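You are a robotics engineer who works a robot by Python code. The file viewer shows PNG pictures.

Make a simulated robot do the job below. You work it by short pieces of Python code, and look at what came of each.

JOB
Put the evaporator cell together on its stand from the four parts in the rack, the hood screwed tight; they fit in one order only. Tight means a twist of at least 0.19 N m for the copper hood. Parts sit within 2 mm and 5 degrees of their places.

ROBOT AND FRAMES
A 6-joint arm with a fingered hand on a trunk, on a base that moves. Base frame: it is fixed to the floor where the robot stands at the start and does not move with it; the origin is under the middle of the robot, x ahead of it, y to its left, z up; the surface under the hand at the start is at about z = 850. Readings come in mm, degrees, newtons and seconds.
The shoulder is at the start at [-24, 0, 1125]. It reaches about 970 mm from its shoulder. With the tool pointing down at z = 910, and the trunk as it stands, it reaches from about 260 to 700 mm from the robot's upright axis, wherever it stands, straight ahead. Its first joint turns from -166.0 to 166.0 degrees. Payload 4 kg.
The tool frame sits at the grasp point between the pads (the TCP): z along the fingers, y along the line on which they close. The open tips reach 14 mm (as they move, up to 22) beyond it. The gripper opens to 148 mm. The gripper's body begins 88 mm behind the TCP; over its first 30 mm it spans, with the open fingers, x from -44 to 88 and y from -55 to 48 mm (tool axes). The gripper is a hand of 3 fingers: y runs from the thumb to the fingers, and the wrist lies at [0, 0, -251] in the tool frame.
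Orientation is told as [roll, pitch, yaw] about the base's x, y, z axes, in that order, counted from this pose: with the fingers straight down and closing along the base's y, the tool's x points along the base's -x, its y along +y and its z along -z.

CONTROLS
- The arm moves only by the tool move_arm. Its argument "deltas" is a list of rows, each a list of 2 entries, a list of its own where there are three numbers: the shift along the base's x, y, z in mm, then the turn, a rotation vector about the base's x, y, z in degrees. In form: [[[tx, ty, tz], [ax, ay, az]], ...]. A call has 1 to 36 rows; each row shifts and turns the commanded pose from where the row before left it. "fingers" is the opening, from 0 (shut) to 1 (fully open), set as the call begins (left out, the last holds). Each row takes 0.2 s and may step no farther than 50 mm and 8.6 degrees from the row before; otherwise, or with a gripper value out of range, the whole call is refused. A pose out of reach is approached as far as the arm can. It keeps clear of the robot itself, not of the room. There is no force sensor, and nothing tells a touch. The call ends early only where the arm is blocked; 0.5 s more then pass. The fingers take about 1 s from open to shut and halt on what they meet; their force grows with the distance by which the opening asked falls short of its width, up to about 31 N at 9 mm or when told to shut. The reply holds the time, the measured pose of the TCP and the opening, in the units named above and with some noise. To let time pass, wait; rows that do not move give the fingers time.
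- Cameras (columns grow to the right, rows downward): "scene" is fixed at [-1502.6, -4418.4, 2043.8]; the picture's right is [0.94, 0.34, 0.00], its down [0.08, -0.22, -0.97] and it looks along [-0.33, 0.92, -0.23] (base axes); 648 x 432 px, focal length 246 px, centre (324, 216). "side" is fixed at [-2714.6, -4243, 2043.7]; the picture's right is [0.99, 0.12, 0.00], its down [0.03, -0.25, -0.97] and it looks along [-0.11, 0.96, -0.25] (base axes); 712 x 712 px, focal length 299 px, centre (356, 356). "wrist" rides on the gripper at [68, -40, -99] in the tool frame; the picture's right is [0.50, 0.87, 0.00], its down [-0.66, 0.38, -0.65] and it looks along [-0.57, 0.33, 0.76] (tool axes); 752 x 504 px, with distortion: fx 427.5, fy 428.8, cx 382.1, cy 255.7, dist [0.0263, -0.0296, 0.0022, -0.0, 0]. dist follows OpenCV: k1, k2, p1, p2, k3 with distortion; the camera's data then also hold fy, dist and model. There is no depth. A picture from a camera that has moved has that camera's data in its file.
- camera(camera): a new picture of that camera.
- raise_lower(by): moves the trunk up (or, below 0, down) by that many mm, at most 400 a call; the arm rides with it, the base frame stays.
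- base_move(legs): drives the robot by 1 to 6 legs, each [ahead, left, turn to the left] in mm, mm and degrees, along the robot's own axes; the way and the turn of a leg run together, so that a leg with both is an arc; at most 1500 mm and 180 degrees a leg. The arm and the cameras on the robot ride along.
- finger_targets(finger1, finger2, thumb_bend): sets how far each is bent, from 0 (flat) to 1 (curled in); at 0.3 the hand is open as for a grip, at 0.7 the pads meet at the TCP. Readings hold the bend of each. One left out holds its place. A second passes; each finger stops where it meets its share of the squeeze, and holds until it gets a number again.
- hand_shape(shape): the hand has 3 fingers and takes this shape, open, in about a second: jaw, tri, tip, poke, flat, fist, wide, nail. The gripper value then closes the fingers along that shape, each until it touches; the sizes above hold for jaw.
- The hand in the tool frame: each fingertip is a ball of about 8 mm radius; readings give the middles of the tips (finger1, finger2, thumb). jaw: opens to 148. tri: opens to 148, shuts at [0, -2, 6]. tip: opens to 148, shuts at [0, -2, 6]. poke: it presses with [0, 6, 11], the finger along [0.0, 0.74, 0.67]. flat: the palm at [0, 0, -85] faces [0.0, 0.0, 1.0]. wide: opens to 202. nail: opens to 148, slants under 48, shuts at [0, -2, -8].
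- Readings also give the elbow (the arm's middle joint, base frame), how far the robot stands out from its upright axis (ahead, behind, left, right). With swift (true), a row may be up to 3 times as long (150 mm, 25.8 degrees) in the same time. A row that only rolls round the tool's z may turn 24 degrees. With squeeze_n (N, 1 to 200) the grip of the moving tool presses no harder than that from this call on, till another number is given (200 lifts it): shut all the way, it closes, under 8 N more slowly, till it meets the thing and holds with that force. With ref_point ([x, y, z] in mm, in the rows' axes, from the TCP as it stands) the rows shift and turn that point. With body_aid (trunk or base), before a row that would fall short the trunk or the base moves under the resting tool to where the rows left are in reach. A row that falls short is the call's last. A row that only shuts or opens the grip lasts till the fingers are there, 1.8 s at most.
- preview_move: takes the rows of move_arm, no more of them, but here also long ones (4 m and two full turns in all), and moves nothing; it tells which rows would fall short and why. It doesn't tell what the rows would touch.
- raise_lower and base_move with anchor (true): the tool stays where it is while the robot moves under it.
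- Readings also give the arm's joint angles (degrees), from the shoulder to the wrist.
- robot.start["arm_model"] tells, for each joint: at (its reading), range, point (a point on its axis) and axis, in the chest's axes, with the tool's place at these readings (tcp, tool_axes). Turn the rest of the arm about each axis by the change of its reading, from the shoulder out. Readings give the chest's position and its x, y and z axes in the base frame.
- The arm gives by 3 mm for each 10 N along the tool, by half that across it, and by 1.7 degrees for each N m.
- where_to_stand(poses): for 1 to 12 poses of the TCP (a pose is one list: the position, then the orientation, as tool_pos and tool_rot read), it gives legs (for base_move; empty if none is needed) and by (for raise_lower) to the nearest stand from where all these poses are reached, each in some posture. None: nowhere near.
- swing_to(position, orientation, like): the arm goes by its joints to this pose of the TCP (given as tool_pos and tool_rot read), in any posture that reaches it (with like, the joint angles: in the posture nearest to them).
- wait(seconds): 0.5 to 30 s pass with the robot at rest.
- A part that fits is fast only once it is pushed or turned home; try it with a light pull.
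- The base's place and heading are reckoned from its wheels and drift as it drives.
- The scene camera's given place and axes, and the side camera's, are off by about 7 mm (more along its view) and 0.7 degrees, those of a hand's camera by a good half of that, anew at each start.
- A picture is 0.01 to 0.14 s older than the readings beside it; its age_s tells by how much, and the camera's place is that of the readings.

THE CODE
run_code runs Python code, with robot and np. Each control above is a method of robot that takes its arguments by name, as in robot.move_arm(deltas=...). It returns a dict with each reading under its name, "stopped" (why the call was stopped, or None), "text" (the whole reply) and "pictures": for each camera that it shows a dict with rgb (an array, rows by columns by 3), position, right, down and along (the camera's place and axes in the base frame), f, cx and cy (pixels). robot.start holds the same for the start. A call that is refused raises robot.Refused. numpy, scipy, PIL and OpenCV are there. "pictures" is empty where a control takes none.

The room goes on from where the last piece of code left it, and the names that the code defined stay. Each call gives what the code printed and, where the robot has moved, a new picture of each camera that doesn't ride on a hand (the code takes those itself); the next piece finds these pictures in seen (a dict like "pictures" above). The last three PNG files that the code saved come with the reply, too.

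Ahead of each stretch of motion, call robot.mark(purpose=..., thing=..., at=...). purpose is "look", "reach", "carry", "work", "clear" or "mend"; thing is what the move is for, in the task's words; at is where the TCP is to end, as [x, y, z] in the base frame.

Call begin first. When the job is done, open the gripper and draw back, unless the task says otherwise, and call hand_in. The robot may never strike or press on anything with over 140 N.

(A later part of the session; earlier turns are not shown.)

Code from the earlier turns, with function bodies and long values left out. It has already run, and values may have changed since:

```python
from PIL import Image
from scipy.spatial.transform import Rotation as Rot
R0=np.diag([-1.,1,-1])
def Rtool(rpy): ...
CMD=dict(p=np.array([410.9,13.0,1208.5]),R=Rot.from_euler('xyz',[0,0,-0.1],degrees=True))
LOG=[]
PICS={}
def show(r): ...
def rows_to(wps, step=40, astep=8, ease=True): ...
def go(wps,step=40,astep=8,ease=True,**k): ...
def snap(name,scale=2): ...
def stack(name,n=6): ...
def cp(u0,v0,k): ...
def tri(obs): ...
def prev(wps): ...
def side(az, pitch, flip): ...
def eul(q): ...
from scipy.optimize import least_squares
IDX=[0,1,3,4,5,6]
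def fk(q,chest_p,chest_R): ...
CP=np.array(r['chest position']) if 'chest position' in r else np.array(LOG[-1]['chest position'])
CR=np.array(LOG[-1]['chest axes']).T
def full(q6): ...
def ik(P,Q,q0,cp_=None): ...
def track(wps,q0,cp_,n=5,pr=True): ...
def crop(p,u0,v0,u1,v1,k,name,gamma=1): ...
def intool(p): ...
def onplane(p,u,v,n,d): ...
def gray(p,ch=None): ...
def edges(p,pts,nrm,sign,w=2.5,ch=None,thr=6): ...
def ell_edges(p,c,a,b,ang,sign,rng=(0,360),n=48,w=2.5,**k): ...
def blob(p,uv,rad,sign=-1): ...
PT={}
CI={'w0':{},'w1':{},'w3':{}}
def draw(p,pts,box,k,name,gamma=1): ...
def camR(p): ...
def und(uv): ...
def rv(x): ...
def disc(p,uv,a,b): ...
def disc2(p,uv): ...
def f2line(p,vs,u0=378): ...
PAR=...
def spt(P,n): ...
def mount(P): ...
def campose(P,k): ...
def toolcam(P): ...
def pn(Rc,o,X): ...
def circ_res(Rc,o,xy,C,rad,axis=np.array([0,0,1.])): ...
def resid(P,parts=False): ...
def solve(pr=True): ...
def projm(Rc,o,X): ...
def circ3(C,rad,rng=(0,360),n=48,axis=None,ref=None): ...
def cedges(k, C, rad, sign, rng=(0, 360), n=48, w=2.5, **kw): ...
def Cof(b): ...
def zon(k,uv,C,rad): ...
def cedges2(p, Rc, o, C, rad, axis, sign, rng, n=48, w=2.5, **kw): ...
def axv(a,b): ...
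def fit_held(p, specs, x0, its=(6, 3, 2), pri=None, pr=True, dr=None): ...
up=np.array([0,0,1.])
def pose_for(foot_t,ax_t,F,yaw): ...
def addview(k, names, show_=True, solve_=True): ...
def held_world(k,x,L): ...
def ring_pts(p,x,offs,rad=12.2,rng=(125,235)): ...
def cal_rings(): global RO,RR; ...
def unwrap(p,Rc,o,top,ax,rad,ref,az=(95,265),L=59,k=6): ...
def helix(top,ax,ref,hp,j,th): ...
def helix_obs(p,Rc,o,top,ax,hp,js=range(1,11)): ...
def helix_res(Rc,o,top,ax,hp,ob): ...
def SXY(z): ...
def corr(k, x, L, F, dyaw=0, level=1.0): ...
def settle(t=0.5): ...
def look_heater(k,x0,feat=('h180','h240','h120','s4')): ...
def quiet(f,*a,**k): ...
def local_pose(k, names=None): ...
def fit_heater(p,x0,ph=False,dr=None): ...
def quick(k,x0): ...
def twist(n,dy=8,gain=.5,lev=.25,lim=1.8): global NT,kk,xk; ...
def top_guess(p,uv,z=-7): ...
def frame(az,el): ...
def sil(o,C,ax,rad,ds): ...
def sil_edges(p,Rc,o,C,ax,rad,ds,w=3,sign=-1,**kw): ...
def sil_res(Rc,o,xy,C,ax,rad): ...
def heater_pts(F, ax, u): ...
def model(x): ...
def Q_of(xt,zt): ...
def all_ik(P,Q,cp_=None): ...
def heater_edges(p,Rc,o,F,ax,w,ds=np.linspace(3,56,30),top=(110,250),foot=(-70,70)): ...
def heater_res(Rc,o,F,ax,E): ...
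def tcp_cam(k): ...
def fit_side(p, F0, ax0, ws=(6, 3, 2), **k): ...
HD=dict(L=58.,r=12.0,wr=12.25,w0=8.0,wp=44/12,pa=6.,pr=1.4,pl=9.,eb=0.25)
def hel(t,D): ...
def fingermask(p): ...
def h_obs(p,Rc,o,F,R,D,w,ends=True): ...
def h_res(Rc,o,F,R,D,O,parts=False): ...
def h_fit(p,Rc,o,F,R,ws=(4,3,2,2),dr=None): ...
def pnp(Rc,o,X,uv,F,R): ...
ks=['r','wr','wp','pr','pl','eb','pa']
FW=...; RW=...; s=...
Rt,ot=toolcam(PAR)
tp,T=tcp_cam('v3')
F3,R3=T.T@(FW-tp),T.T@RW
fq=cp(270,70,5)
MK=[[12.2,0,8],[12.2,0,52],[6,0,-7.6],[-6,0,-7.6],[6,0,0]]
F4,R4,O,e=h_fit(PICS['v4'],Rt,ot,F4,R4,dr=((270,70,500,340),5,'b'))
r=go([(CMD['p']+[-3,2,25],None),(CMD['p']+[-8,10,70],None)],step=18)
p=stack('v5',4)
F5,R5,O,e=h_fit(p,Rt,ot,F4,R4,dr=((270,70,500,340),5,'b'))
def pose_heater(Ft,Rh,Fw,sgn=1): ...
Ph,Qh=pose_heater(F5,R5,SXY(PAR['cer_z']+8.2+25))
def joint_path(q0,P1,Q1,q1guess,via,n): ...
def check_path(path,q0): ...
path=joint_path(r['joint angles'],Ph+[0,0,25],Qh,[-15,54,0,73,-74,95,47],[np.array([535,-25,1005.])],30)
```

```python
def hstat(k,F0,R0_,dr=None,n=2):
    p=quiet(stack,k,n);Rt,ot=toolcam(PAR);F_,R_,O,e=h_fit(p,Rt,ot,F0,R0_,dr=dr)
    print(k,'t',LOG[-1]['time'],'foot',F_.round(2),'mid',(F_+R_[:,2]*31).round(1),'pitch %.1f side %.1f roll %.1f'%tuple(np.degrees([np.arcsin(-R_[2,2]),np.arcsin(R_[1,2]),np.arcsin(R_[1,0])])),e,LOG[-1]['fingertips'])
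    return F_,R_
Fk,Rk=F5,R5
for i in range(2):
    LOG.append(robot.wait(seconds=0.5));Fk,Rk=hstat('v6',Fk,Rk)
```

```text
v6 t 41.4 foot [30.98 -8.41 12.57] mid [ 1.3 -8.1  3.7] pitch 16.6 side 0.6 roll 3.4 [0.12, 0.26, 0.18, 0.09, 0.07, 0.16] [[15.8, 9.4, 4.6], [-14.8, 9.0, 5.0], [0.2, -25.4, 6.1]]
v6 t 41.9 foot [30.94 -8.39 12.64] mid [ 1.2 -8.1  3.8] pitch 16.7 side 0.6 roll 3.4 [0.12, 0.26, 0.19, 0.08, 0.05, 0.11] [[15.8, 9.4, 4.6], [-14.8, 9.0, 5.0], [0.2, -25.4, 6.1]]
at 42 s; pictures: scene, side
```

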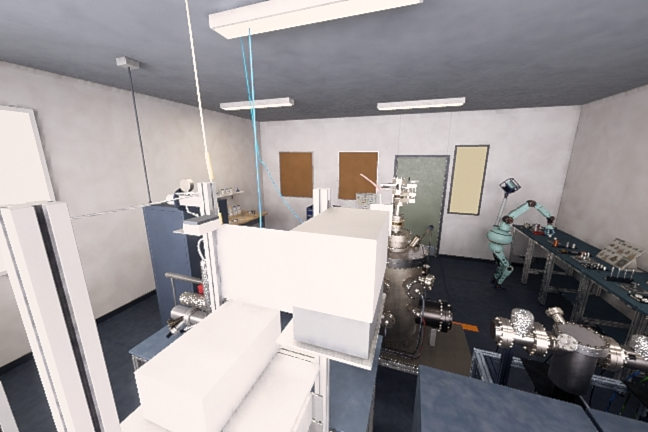

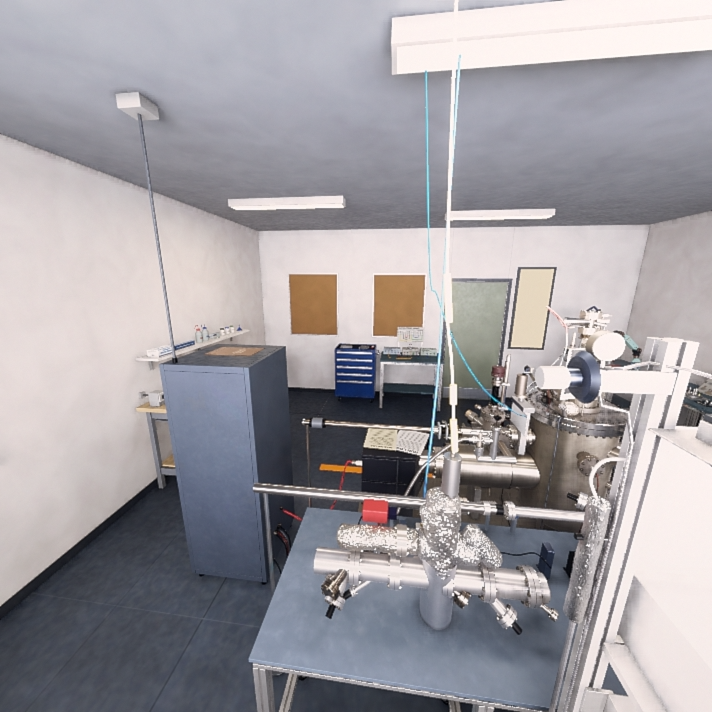

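```python
Ph,Qh=pose_heater(Fk,Rk,SXY(PAR['cer_z']+8.2+22))
path=joint_path(LOG[-1]['joint angles'],Ph,Qh,[-15,54,0,73,-74,95,47],[np.array([532,-28,995.])],29)
rows=quiet(check_path,path,LOG[-1]['joint angles']);print(max(np.linalg.norm(r_[1]) for r_ in rows),[P.round(0) for P,Q in path[::4]])
print(robot.preview_move(deltas=rows)['text'])
def run_path(path,rows,**k):
    r=robot.move_arm(deltas=rows,**k);CMD['p']=np.array(path[-1][0]);CMD['R']=path[-1][1];LOG.append(r);show(r);return r
r=run_path(path,rows)
Fk,Rk=hstat('v7',Fk,Rk,n=4)
Image.fromarray(PICS['v7']['rgb']).resize((1504,1008),Image.LANCZOS).save('a.png')
```

```text
end [-15.  53.   0.  76. -72.  87.  48.] 1.2406683780135406e-12
7.978312916901667 [array([512., -22., 947.]), array([515., -21., 962.]), array([520., -21., 978.]), array([528., -25., 992.]), array([540., -35., 997.]), array([554., -49., 994.]), array([569., -64., 988.]), array([580., -77., 982.])]
every row is in reach
fingertips at the last pose, as now bent (base frame): [[590.0, -77.0, 965.0], [590.0, -85.0, 995.0], [557.0, -85.0, 980.0]]
t 48.1 pos [580.7, -78.2, 982.3] rot [2.2, -73.6, -88.7] w 28.8 stop None | cmd [580.1 -76.8 981.9] [  2.  -73.3 -88.6]
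   tips [[15.8, 9.4, 4.6], [-14.8, 9.0, 5.0], [0.1, -23.7, 5.9]] q [-15.3, 53.3, 0.0, 75.5, -71.8, 87.2, 48.2] base [4.5, 1.5, -0.1]
v7 t 48.1 foot [30.83 -7.99 13.77] mid [ 1.3 -7.8  4.2] pitch 18.0 side 0.3 roll 2.5 [0.06, 0.37, 0.88, 0.35, 0.37, 0.1] [[15.8, 9.4, 4.6], [-14.8, 9.0, 5.0], [0.1, -23.7, 5.9]]
at 48 s; pictures: scene, side, a.png
```

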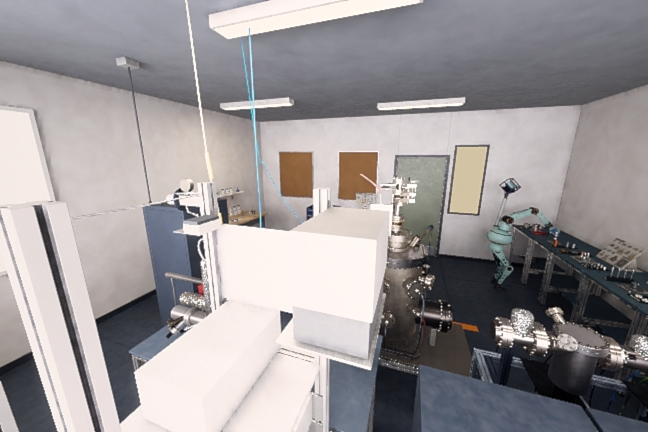

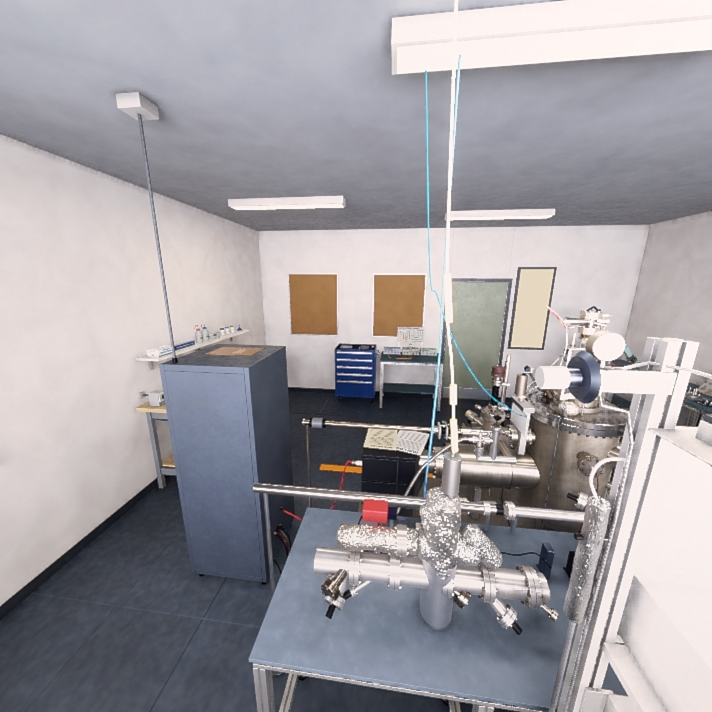

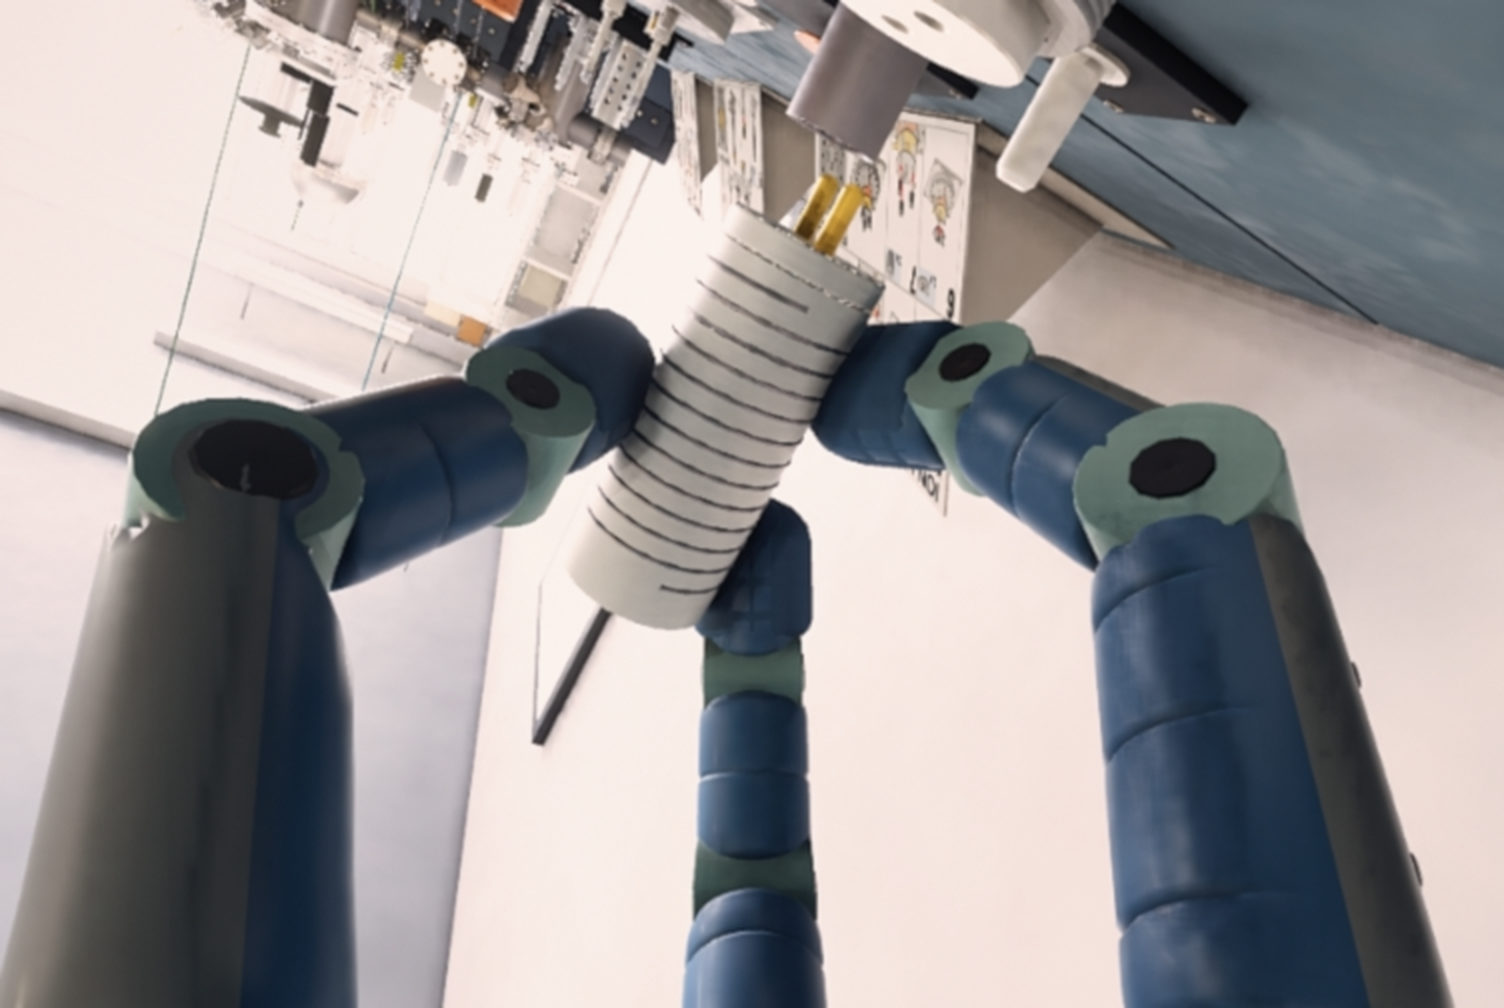

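```python
import inspect
_se=sil_edges
def h_obs2(p,Rc,o,F,R,D,w):
    O=_h_obs(p,Rc,o,F,R,D,w)
    O['s']=np.vstack(sil_edges(p,Rc,o,F,R[:,2],D['r'],np.linspace(2,57,45),w,sign=0,ch=[1,0,0],thr=12));return O
_h_obs=h_obs;h_obs=h_obs2
Fk,Rk=hstat('v7',Fk,Rk,n=6,dr=((270,70,500,340),5,'b'))
p=PICS['v7'];Rc,o=campose(PAR,'v7');tp,T=tcp_cam('v7')
def hworld(k,Fk,Rk):
    tp,T=tcp_cam(k);Fw=tp+T@Fk;Rw=T@Rk;tip=Fw-Rw[:,2]*HD['pl']
    print(k,'TCP-cmd',(tp-CMD['p']).round(2),'pin tips',(tip-SXY(PAR['cer_z'])).round(2),'lean deg',np.degrees(Rw[:2,2]).round(1),'yaw %.1f'%(np.degrees(np.arctan2(Rw[1,0],Rw[0,0]))-90));return tp,T,tip,Rw
hworld('v7',Fk,Rk)
def ov(k,box,name,kk_=8):
    Rc,o=campose(PAR,k);C=SXY(PAR['cer_z'])
    draw(PICS[k],[projm(Rc,o,circ3(C,15.1,n=60)),projm(Rc,o,circ3(C+[0,6,0],2.6,n=20)),projm(Rc,o,circ3(C+[0,-6,0],2.6,n=20)),projm(Rc,o,circ3(C-[0,0,6],15.1,n=60))],box,kk_,name)
ov('v7',(390,0,570,130),'a')
crop(p,470,0,640,110,8,'c')
```

```text
v7 t 48.1 foot [30.8  -8.02 13.83] mid [ 1.3 -7.9  4.2] pitch 18.0 side 0.3 roll 2.7 [0.06, 0.44, 0.77, 0.33, 0.24, 0.17] [[15.8, 9.4, 4.6], [-14.8, 9.0, 5.0], [0.1, -23.7, 5.9]]
v7 TCP-cmd [ 1.94 -0.26 -0.41] pin tips [ 2.57 -1.73 21.35] lean deg [-0.5  1.5] yaw 0.7
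at 48 s; pictures: b.png, a.png, c.png
```

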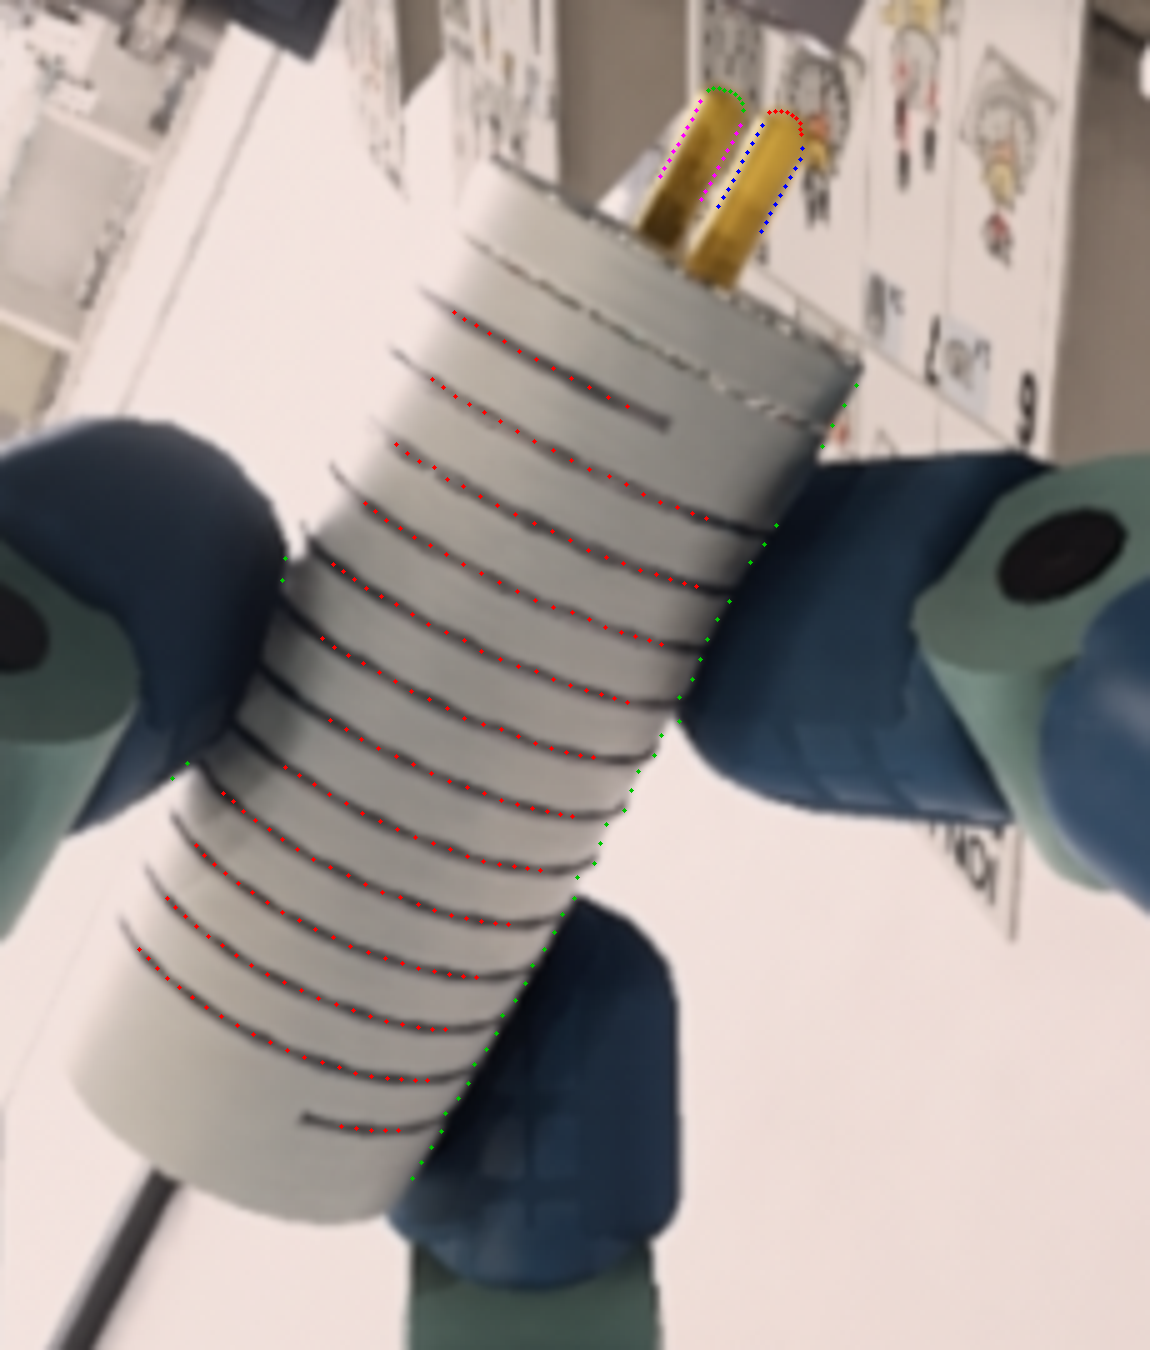

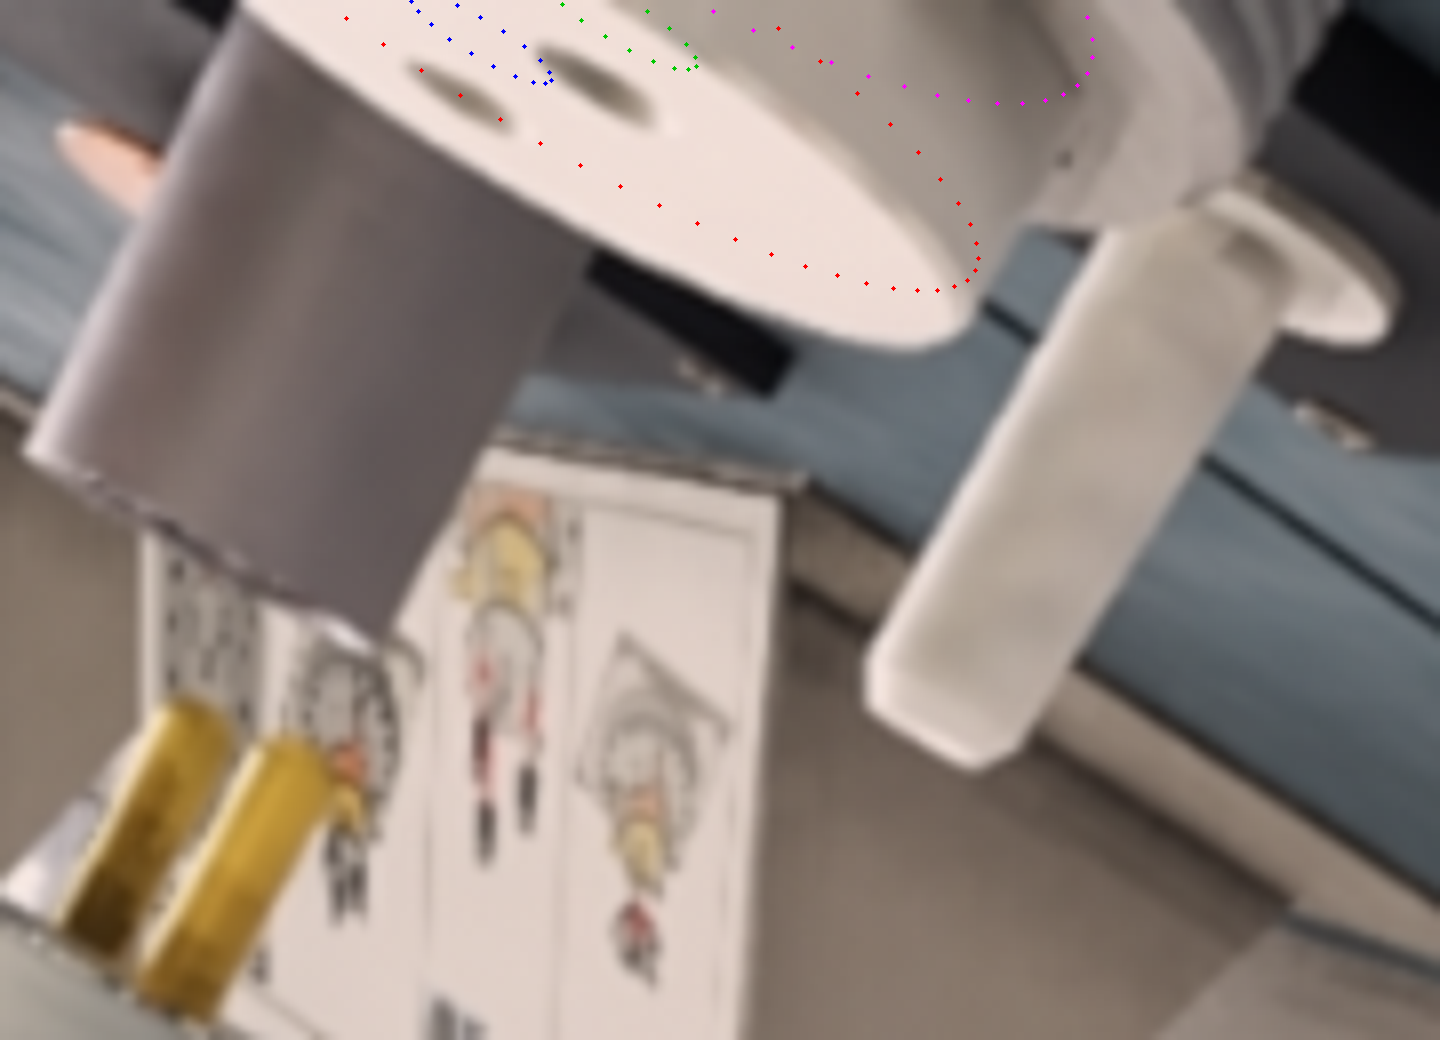

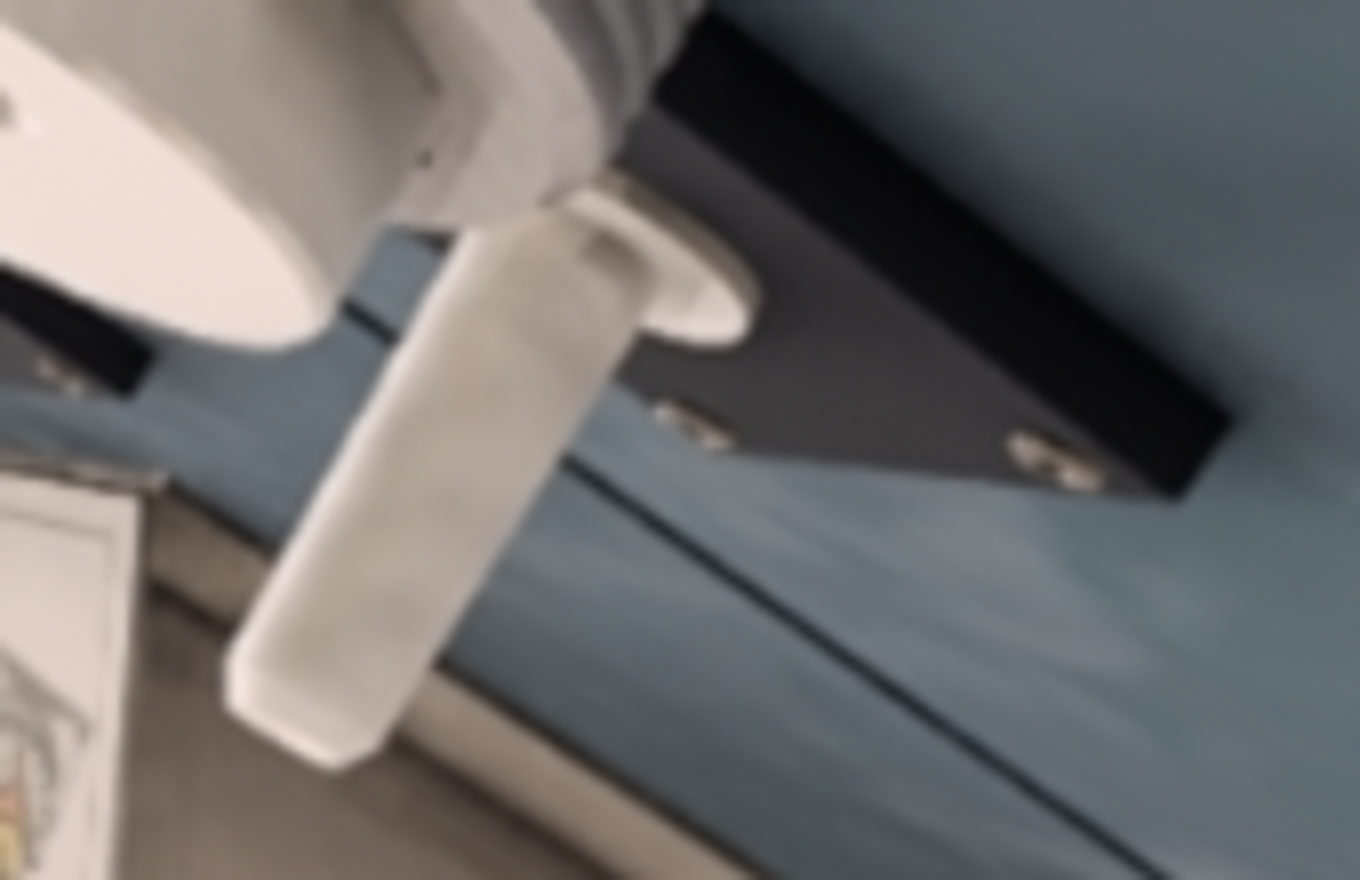

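```python
fz=cp(470,0,8)
PT['v7']={'r3':np.array(fz(1057,461)),'r4':np.array(fz(695,425))};CI['v7']={}
Rc,o=campose(PAR,'v7');print(projm(Rc,o,[spt(PAR,'r3'),spt(PAR,'r4')]),PT['v7'])
PAR['v7_2']=-2.0
for w in(5,2.5):
    CI['v7']['cer_o']=np.vstack([cedges('v7',SXY(PAR['cer_z']),15.15,-1,(-180,180),n=90,w=w,ch=[1,0,0],thr=12)])
    quiet(solve)
solve()
print(toolcam(PAR)[1])
ov('v7',(390,0,570,130),'a');draw(p,[CI['v7']['cer_o']],(390,0,570,130),8,'b')
```

```text
[[603.64719115  56.47856235]
 [558.35798428  52.19519228]] {'r3': array([601.6875,  57.1875]), 'r4': array([556.4375,  52.6875])}
mrx=0.05(0.06) mry=0.17(0.06) mrz=0.44(0.05) mtx=1.92(0.22) mty=1.00(0.52) mtz=-2.31(0.50) sx=572.43(0.23) sy=-80.45(0.24) syaw=-0.15(0.07) sa=52.02(0.08) sz=858.15(0.57) hr=29.32(0.05) hz=870.72(0.57) pa=6.03(0.07) pz=919.19(0.58) pyaw=-0.33(0.67) rx=591.93(0.39) ry=-280.63(0.31) ryaw=-0.18(0.07) ra=142.17(0.26) rb=28.08(0.09) rz=858.27(0.63) heat_x=561.97(0.43) heat_y=-280.52(0.30) heat_z=926.63(0.76) heat_o=12.23(0.07) heat_i=9.42(0.07) sh_x=627.25(0.77) sh_y=-280.62(0.33) sh_z=923.09(0.92) sh_o=17.76(0.11) sh_i=15.49(0.09) hood_x=495.78(0.33) hood_y=-279.60(0.31) hood_z=941.67(0.74) hood_o=23.88(0.11) hood_i=7.71(0.08) dr=63.08(5.27) dz=-49.10(11.66) dh=31.42(8.38) cer_z=919.77(0.54) cer_o=15.20(0.07)
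w0 [ 0.06  0.03  0.9  -0.03 -0.02  0.04]
w1 [ 0.18  0.35  0.22  0.06 -0.02 -0.1 ]
w3 [-0.17  0.39 -0.53  0.11  0.03 -0.02]
w4 [-0.14 -0.05  0.24 -0.03  0.02  0.02]
w7 [-0.59 -0.15  0.08 -0.03  0.06  0.01]
w6 [ 0.14 -0.33 -0.82 -0.09 -0.    0.04]
w8 [ 0.56 -0.44  0.02 -0.04 -0.05 -0.  ]
w9 [ 0.74 -0.28 -0.73 -0.02 -0.02 -0.01]
v1 [ 0.08  0.33  0.17 -0.   -0.   -0.03]
t2 [-0.36 -0.31  0.03 -0.03  0.04 -0.04]
t3 [-0.62  0.27 -0.2   0.03  0.07 -0.  ]
t4 [ 0.25 -0.13  0.35 -0.01 -0.04 -0.02]
t8 [ 0.13  0.23 -0.17  0.02 -0.01  0.  ]
v2 [0.29 0.23 0.77 0.01 0.03 0.03]
v3 [ 0.12  0.15  0.    0.01 -0.01 -0.  ]
v7 [-0.85 -0.3  -0.34  0.02 -0.08  0.03]
{'w0pt': 0.55, 'w0cer_o': 0.42, 'w0prior': 0.86, 'w1pt': 0.47, 'w1heat_o': 0.18, 'w1heat_i': 0.26, 'w1sh_o': 0.18, 'w1sh_i': 0.43, 'w1hood_o': 0.33, 'w1hood_i': 0.24, 'w1cer_o': 0.17, 'w1prior': 0.73, 'w3pt': 0.3, 'w3heat_o': 0.16, 'w3heat_i': 0.25, 'w3sh_o': 0.56, 'w3sh_i': 0.62, 'w3hood_o': 0.21, 'w3prior': 0.86, 'w4pt': 0.35, 'w4heat_o': 0.28, 'w4heat_i': 0.31, 'w4prior': 0.33, 'w7pt': 0.36, 'w7prior': 0.64, 'w6pt': 0.22, 'w6prior': 0.95, 'w8pt': 0.25, 'w8prior': 0.73, 'w9pt': 0.55, 'w9prior': 0.99, 'v1pt': 0.45, 'v1cer_o': 0.16, 'v1prior': 0.39, 't2pt': 0.38, 't2prior': 0.54, 't3pt': 0.19, 't3prior': 0.76, 't4pt': 0.48, 't4prior': 0.47, 't8pt': 0.33, 't8prior': 0.31, 'v2pt': 0.47, 'v2cer_o': 0.22, 'v2prior': 0.81, 'v3pt': 0.03, 'v3cer_o': 0.24, 'v3prior': 0.19, 'v7pt': 0.41, 'v7cer_o': 0.84, 'v7prior': 0.99, 'f2': 0.81, 'fd': 0.01, 'mp': 0.76}
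[  69.21580652  -38.6872989  -101.02439492]
at 48 s; pictures: a.png, b.png
```

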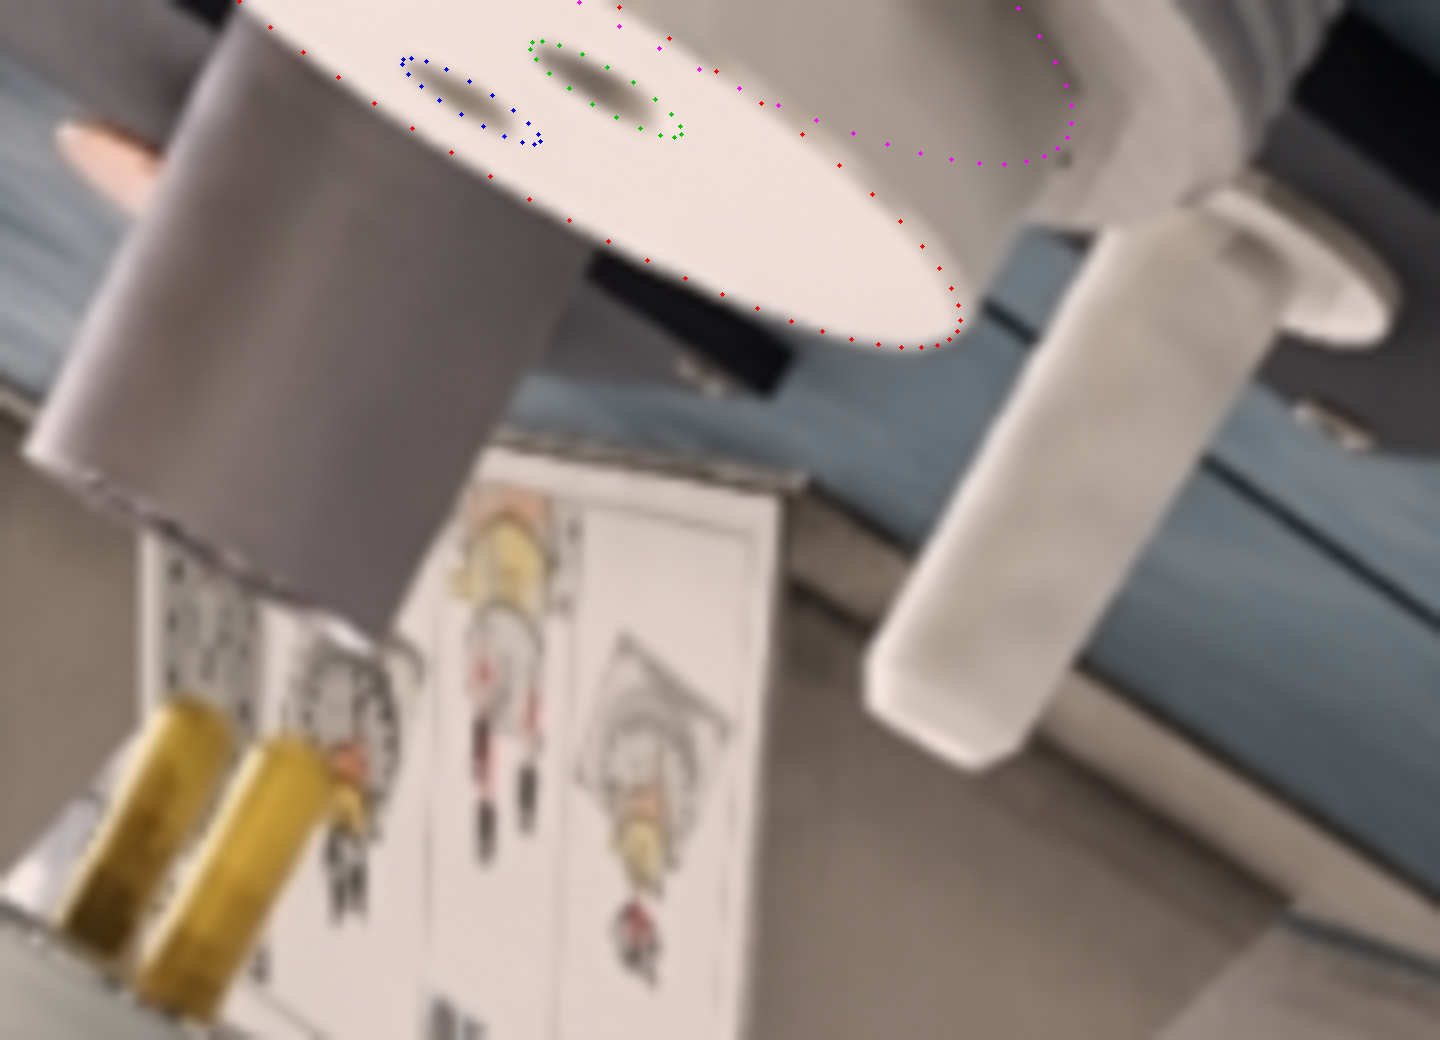

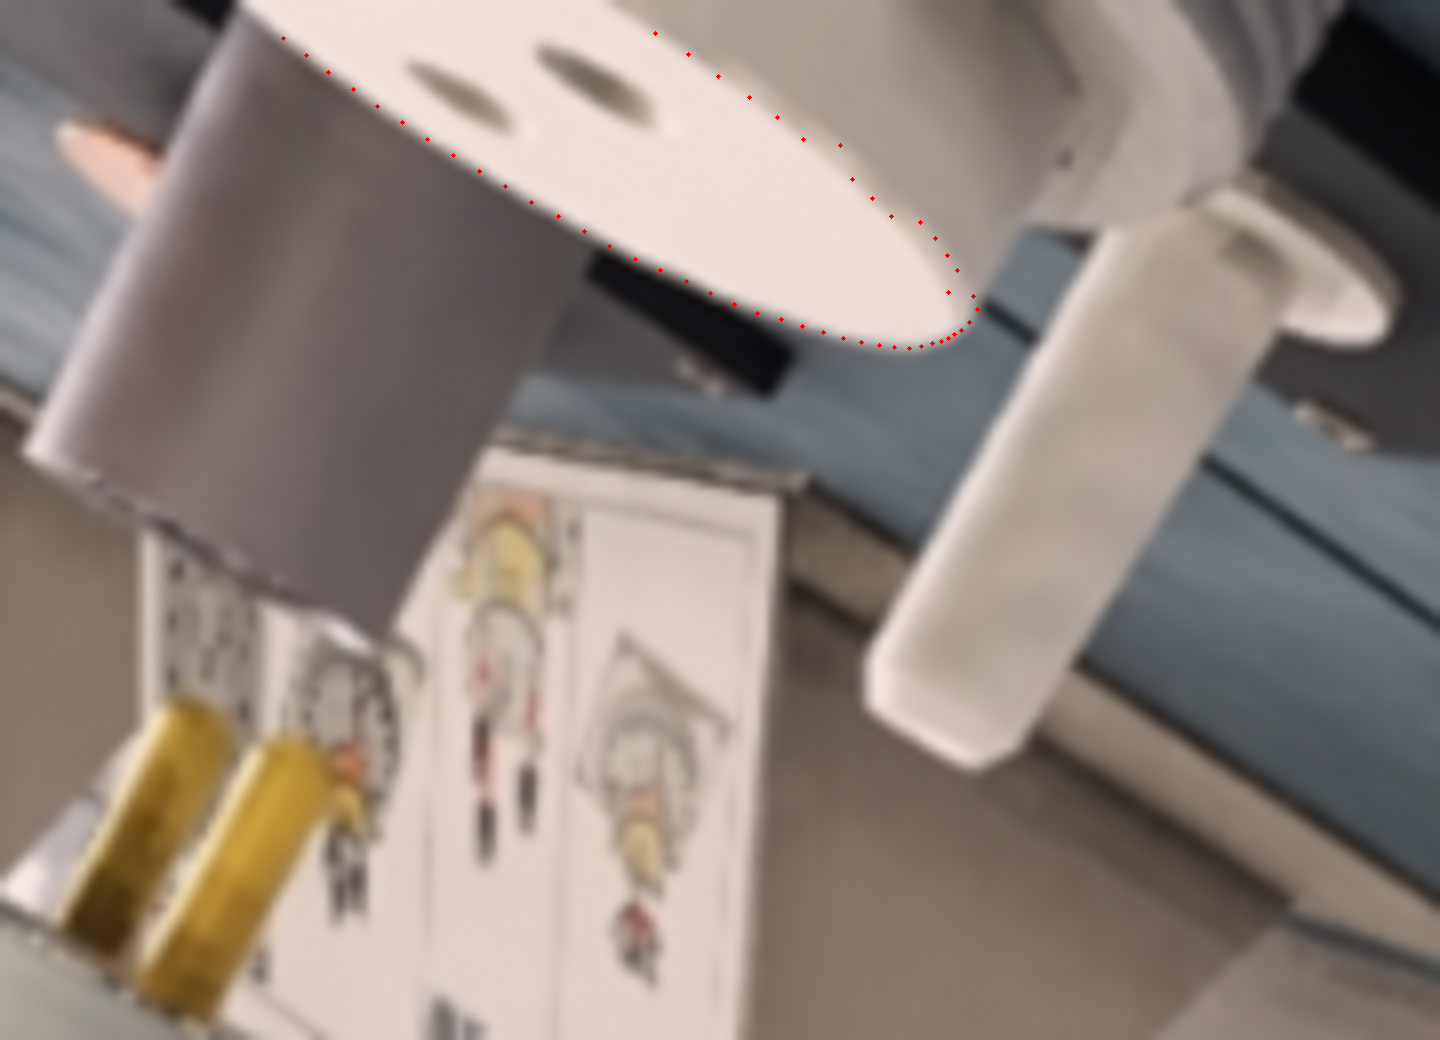

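```python
Fk,Rk=hstat('v7b',Fk+[0.2,0,-1.3],Rk,n=4)
for i in range(6):PAR['v7b_%d'%i]=PAR['v7_%d'%i]
def hcorr(k,Fk,Rk,dz,gain=1):
    tp,T,tip,Rw=hworld(k,Fk,Rk);Rd=np.stack([[0,1,0.],[-1,0,0.],up],1)
    C=Rot.from_rotvec(Rot.from_matrix(Rd@Rw.T).as_rotvec()*gain);tp2=SXY(PAR['cer_z']+dz)+C.apply(tp-tip)
    return CMD['p']+tp2-tp,C*CMD['R']
P_,Q_=hcorr('v7b',Fk,Rk,3.0);print(P_,eul(Q_))
robot.mark(purpose='work',thing='heater: plug it into the stand',at=(P_-[0,0,12]).round().tolist())
r=go([(P_+[0,0,6],eul(Q_)),(P_,None)],step=6)
def local_cer(k):
    ks=[k+'_%d'%i for i in range(6)]
    for n in ks: PAR[n]=0
    for w in(7,3,2):
        e=cedges(k,SXY(PAR['cer_z']),15.15,-1,(-180,180),n=120,w=w,ch=[1,0,0],thr=15)
        Rc,o=campose(PAR,k);e2=np.vstack(sil_edges(PICS[k],Rc,o,SXY(PAR['cer_z']),up,15.4,np.linspace(-5,-1,8),w,sign=0,thr=6))
        def f(x):
            P=dict(PAR);P.update(zip(ks,x));Rc,o=campose(P,k)
            return np.r_[circ_res(Rc,o,und(e),SXY(PAR['cer_z']),15.15)/.3/3,x/np.array([.6]*3+[.08]*3)]
        s=least_squares(f,[PAR[n] for n in ks],loss='cauchy',f_scale=.7);PAR.update(zip(ks,s.x))
    print('cam shift',s.x.round(2),len(e),np.median(np.abs(s.fun[:-6])).round(2))
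Fk,Rk=hstat('v8',Fk,Rk,n=4);local_cer('v8');hworld('v8',Fk,Rk)
ov('v8',(360,10,540,160),'a')
```

```text
v7b t 48.1 foot [30.93 -8.03 12.51] mid [ 1.5 -7.9  2.9] pitch 18.1 side 0.1 roll 2.7 [0.06, 0.49, 0.85, 0.25, 0.25, 0.17] [[15.8, 9.4, 4.6], [-14.8, 9.0, 5.0], [0.1, -23.7, 5.9]]
v7b TCP-cmd [ 1.09 -0.55 -0.72] pin tips [ 1.56 -0.79 19.9 ] lean deg [-0.8  1.5] yaw 0.8
[579.17121471 -77.23260984 965.03255956] [ -0.33351352 -71.7615955  -87.09058786]
t 49.2 pos [580.8, -78.1, 965.7] rot [0.2, -71.9, -87.9] w 28.8 stop None | cmd [579.2 -77.2 965. ] [ -0.3 -71.8 -87.1]
   tips [[15.8, 9.4, 4.6], [-14.8, 9.0, 5.0], [0.1, -23.7, 5.9]] q [-15.0, 54.9, 0.0, 74.0, -70.1, 86.6, 47.9] base [4.5, 1.5, -0.1]
v8 t 49.2 foot [31.12 -8.06 12.28] mid [ 1.6 -8.   2.8] pitch 17.9 side 0.2 roll 3.0 [0.06, 0.69, 0.43, 0.34, 0.21, 0.23] [[15.8, 9.4, 4.6], [-14.8, 9.0, 5.0], [0.1, -23.7, 5.9]]
cam shift [-0.13 -4.98 -0.3  -0.   -0.02 -0.  ] 84 0.17
v8 TCP-cmd [ 2.33 -5.02 -1.3 ] pin tips [ 1.1  -4.1   2.33] lean deg [ 0.1 -0.2] yaw -0.6
at 49 s; pictures: scene, side, a.png
```

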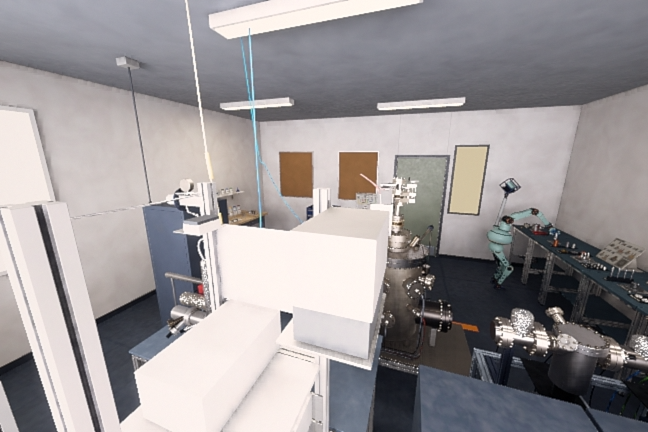

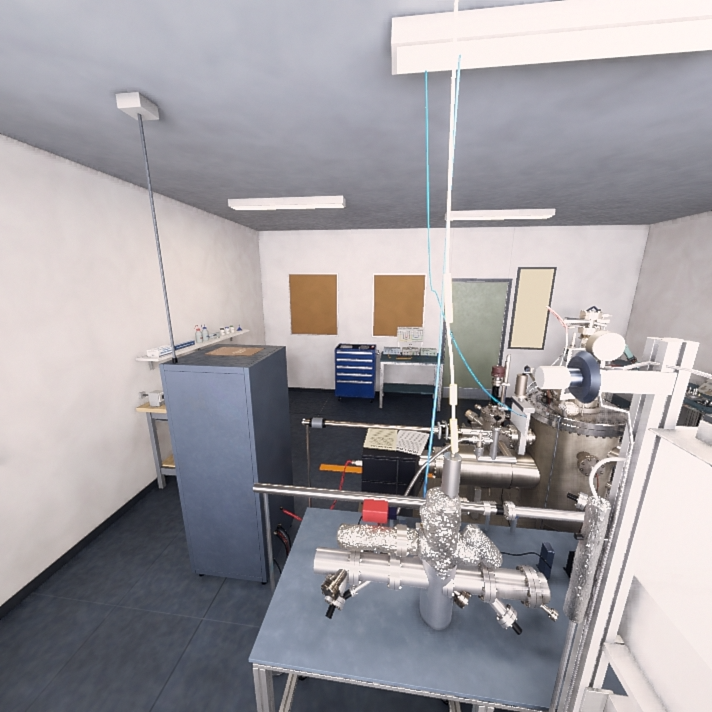

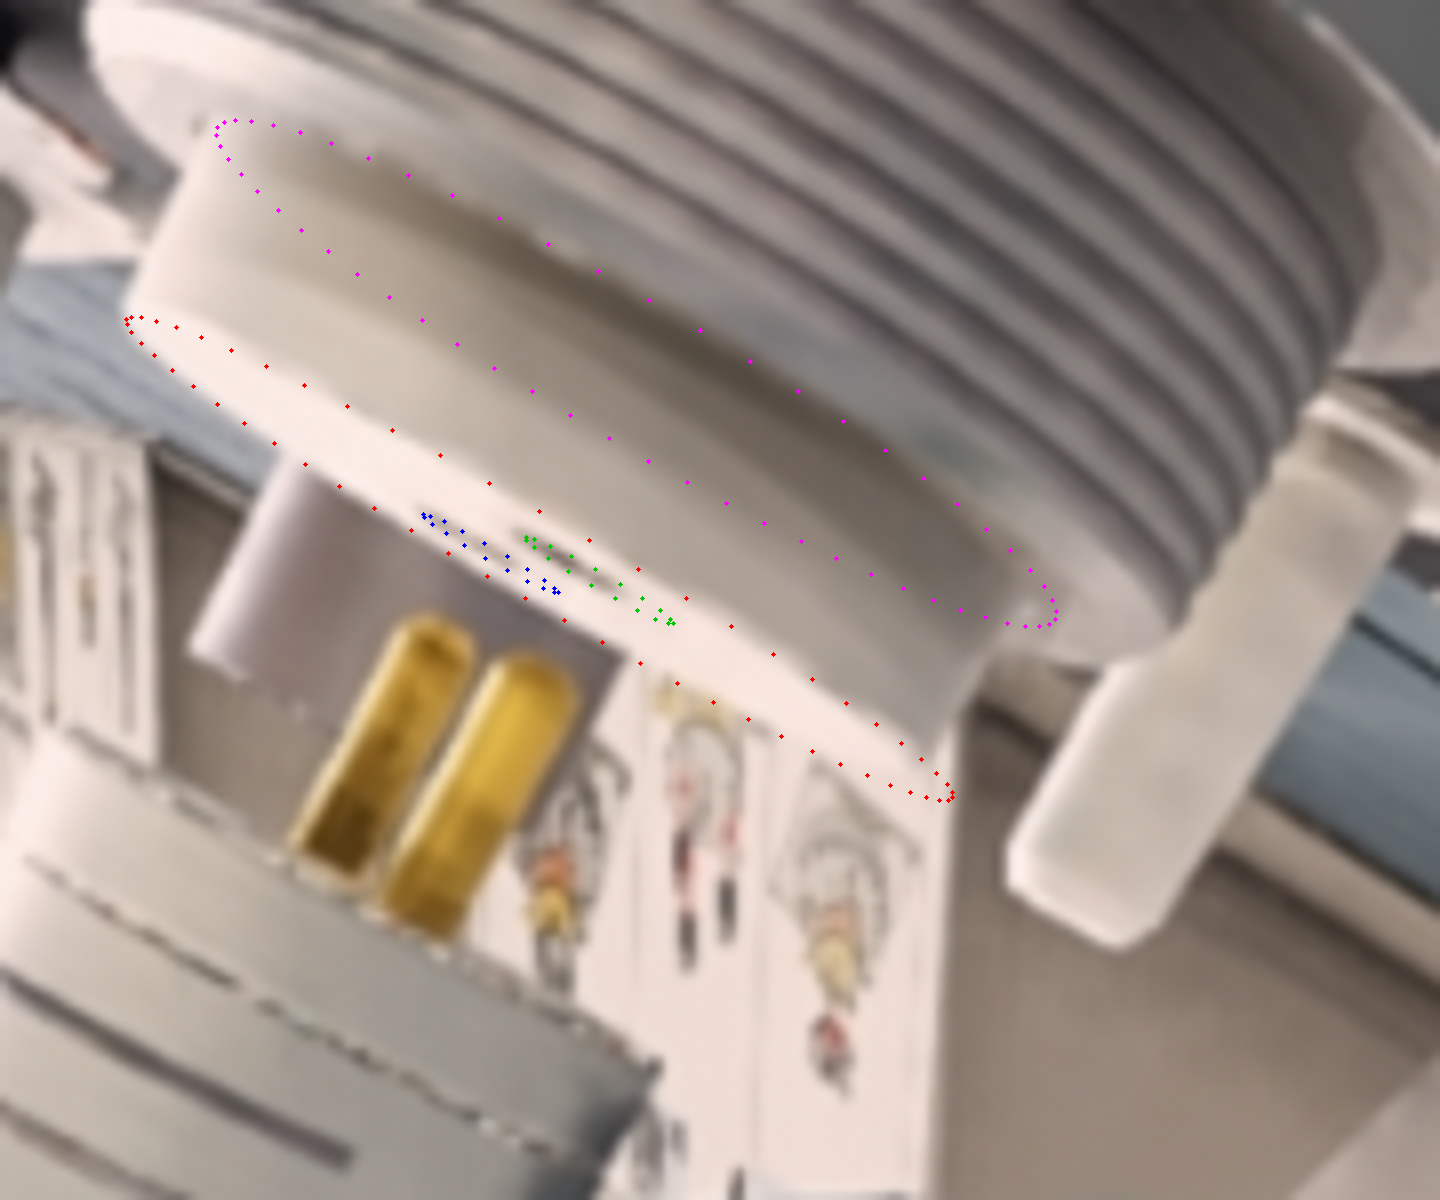

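```python
for i in range(6):PAR['v8_%d'%i]=0
hworld('v8',Fk,Rk)
Rc,o=campose(PAR,'v8');p=PICS['v8'];C=SXY(PAR['cer_z'])
fy=cp(360,10,8)
E=sil_edges(p,Rc,o,C,up,15.3,np.linspace(-4.2,-1.0,10),w=5,sign=0,thr=3)
for e in E: print(len(e),(sil_res(Rc,o,und(e),C,up,0)*np.linalg.norm((C-o)[:2])/428).round(2))
ov('v8',(360,10,540,160),'a');draw(p,E,(360,10,540,160),8,'b')
```

```text
v8 TCP-cmd [ 2.48 -0.03 -1.03] pin tips [1.24 0.89 2.61] lean deg [ 0.2 -0.2] yaw -0.6
10 [14.53 14.54 14.54 14.53 14.51 14.48 14.47 14.48 14.51 14.5 ]
8 [16.11 16.12 16.16 16.19 16.19 16.22 16.4  16.53]
at 49 s; pictures: a.png, b.png
```

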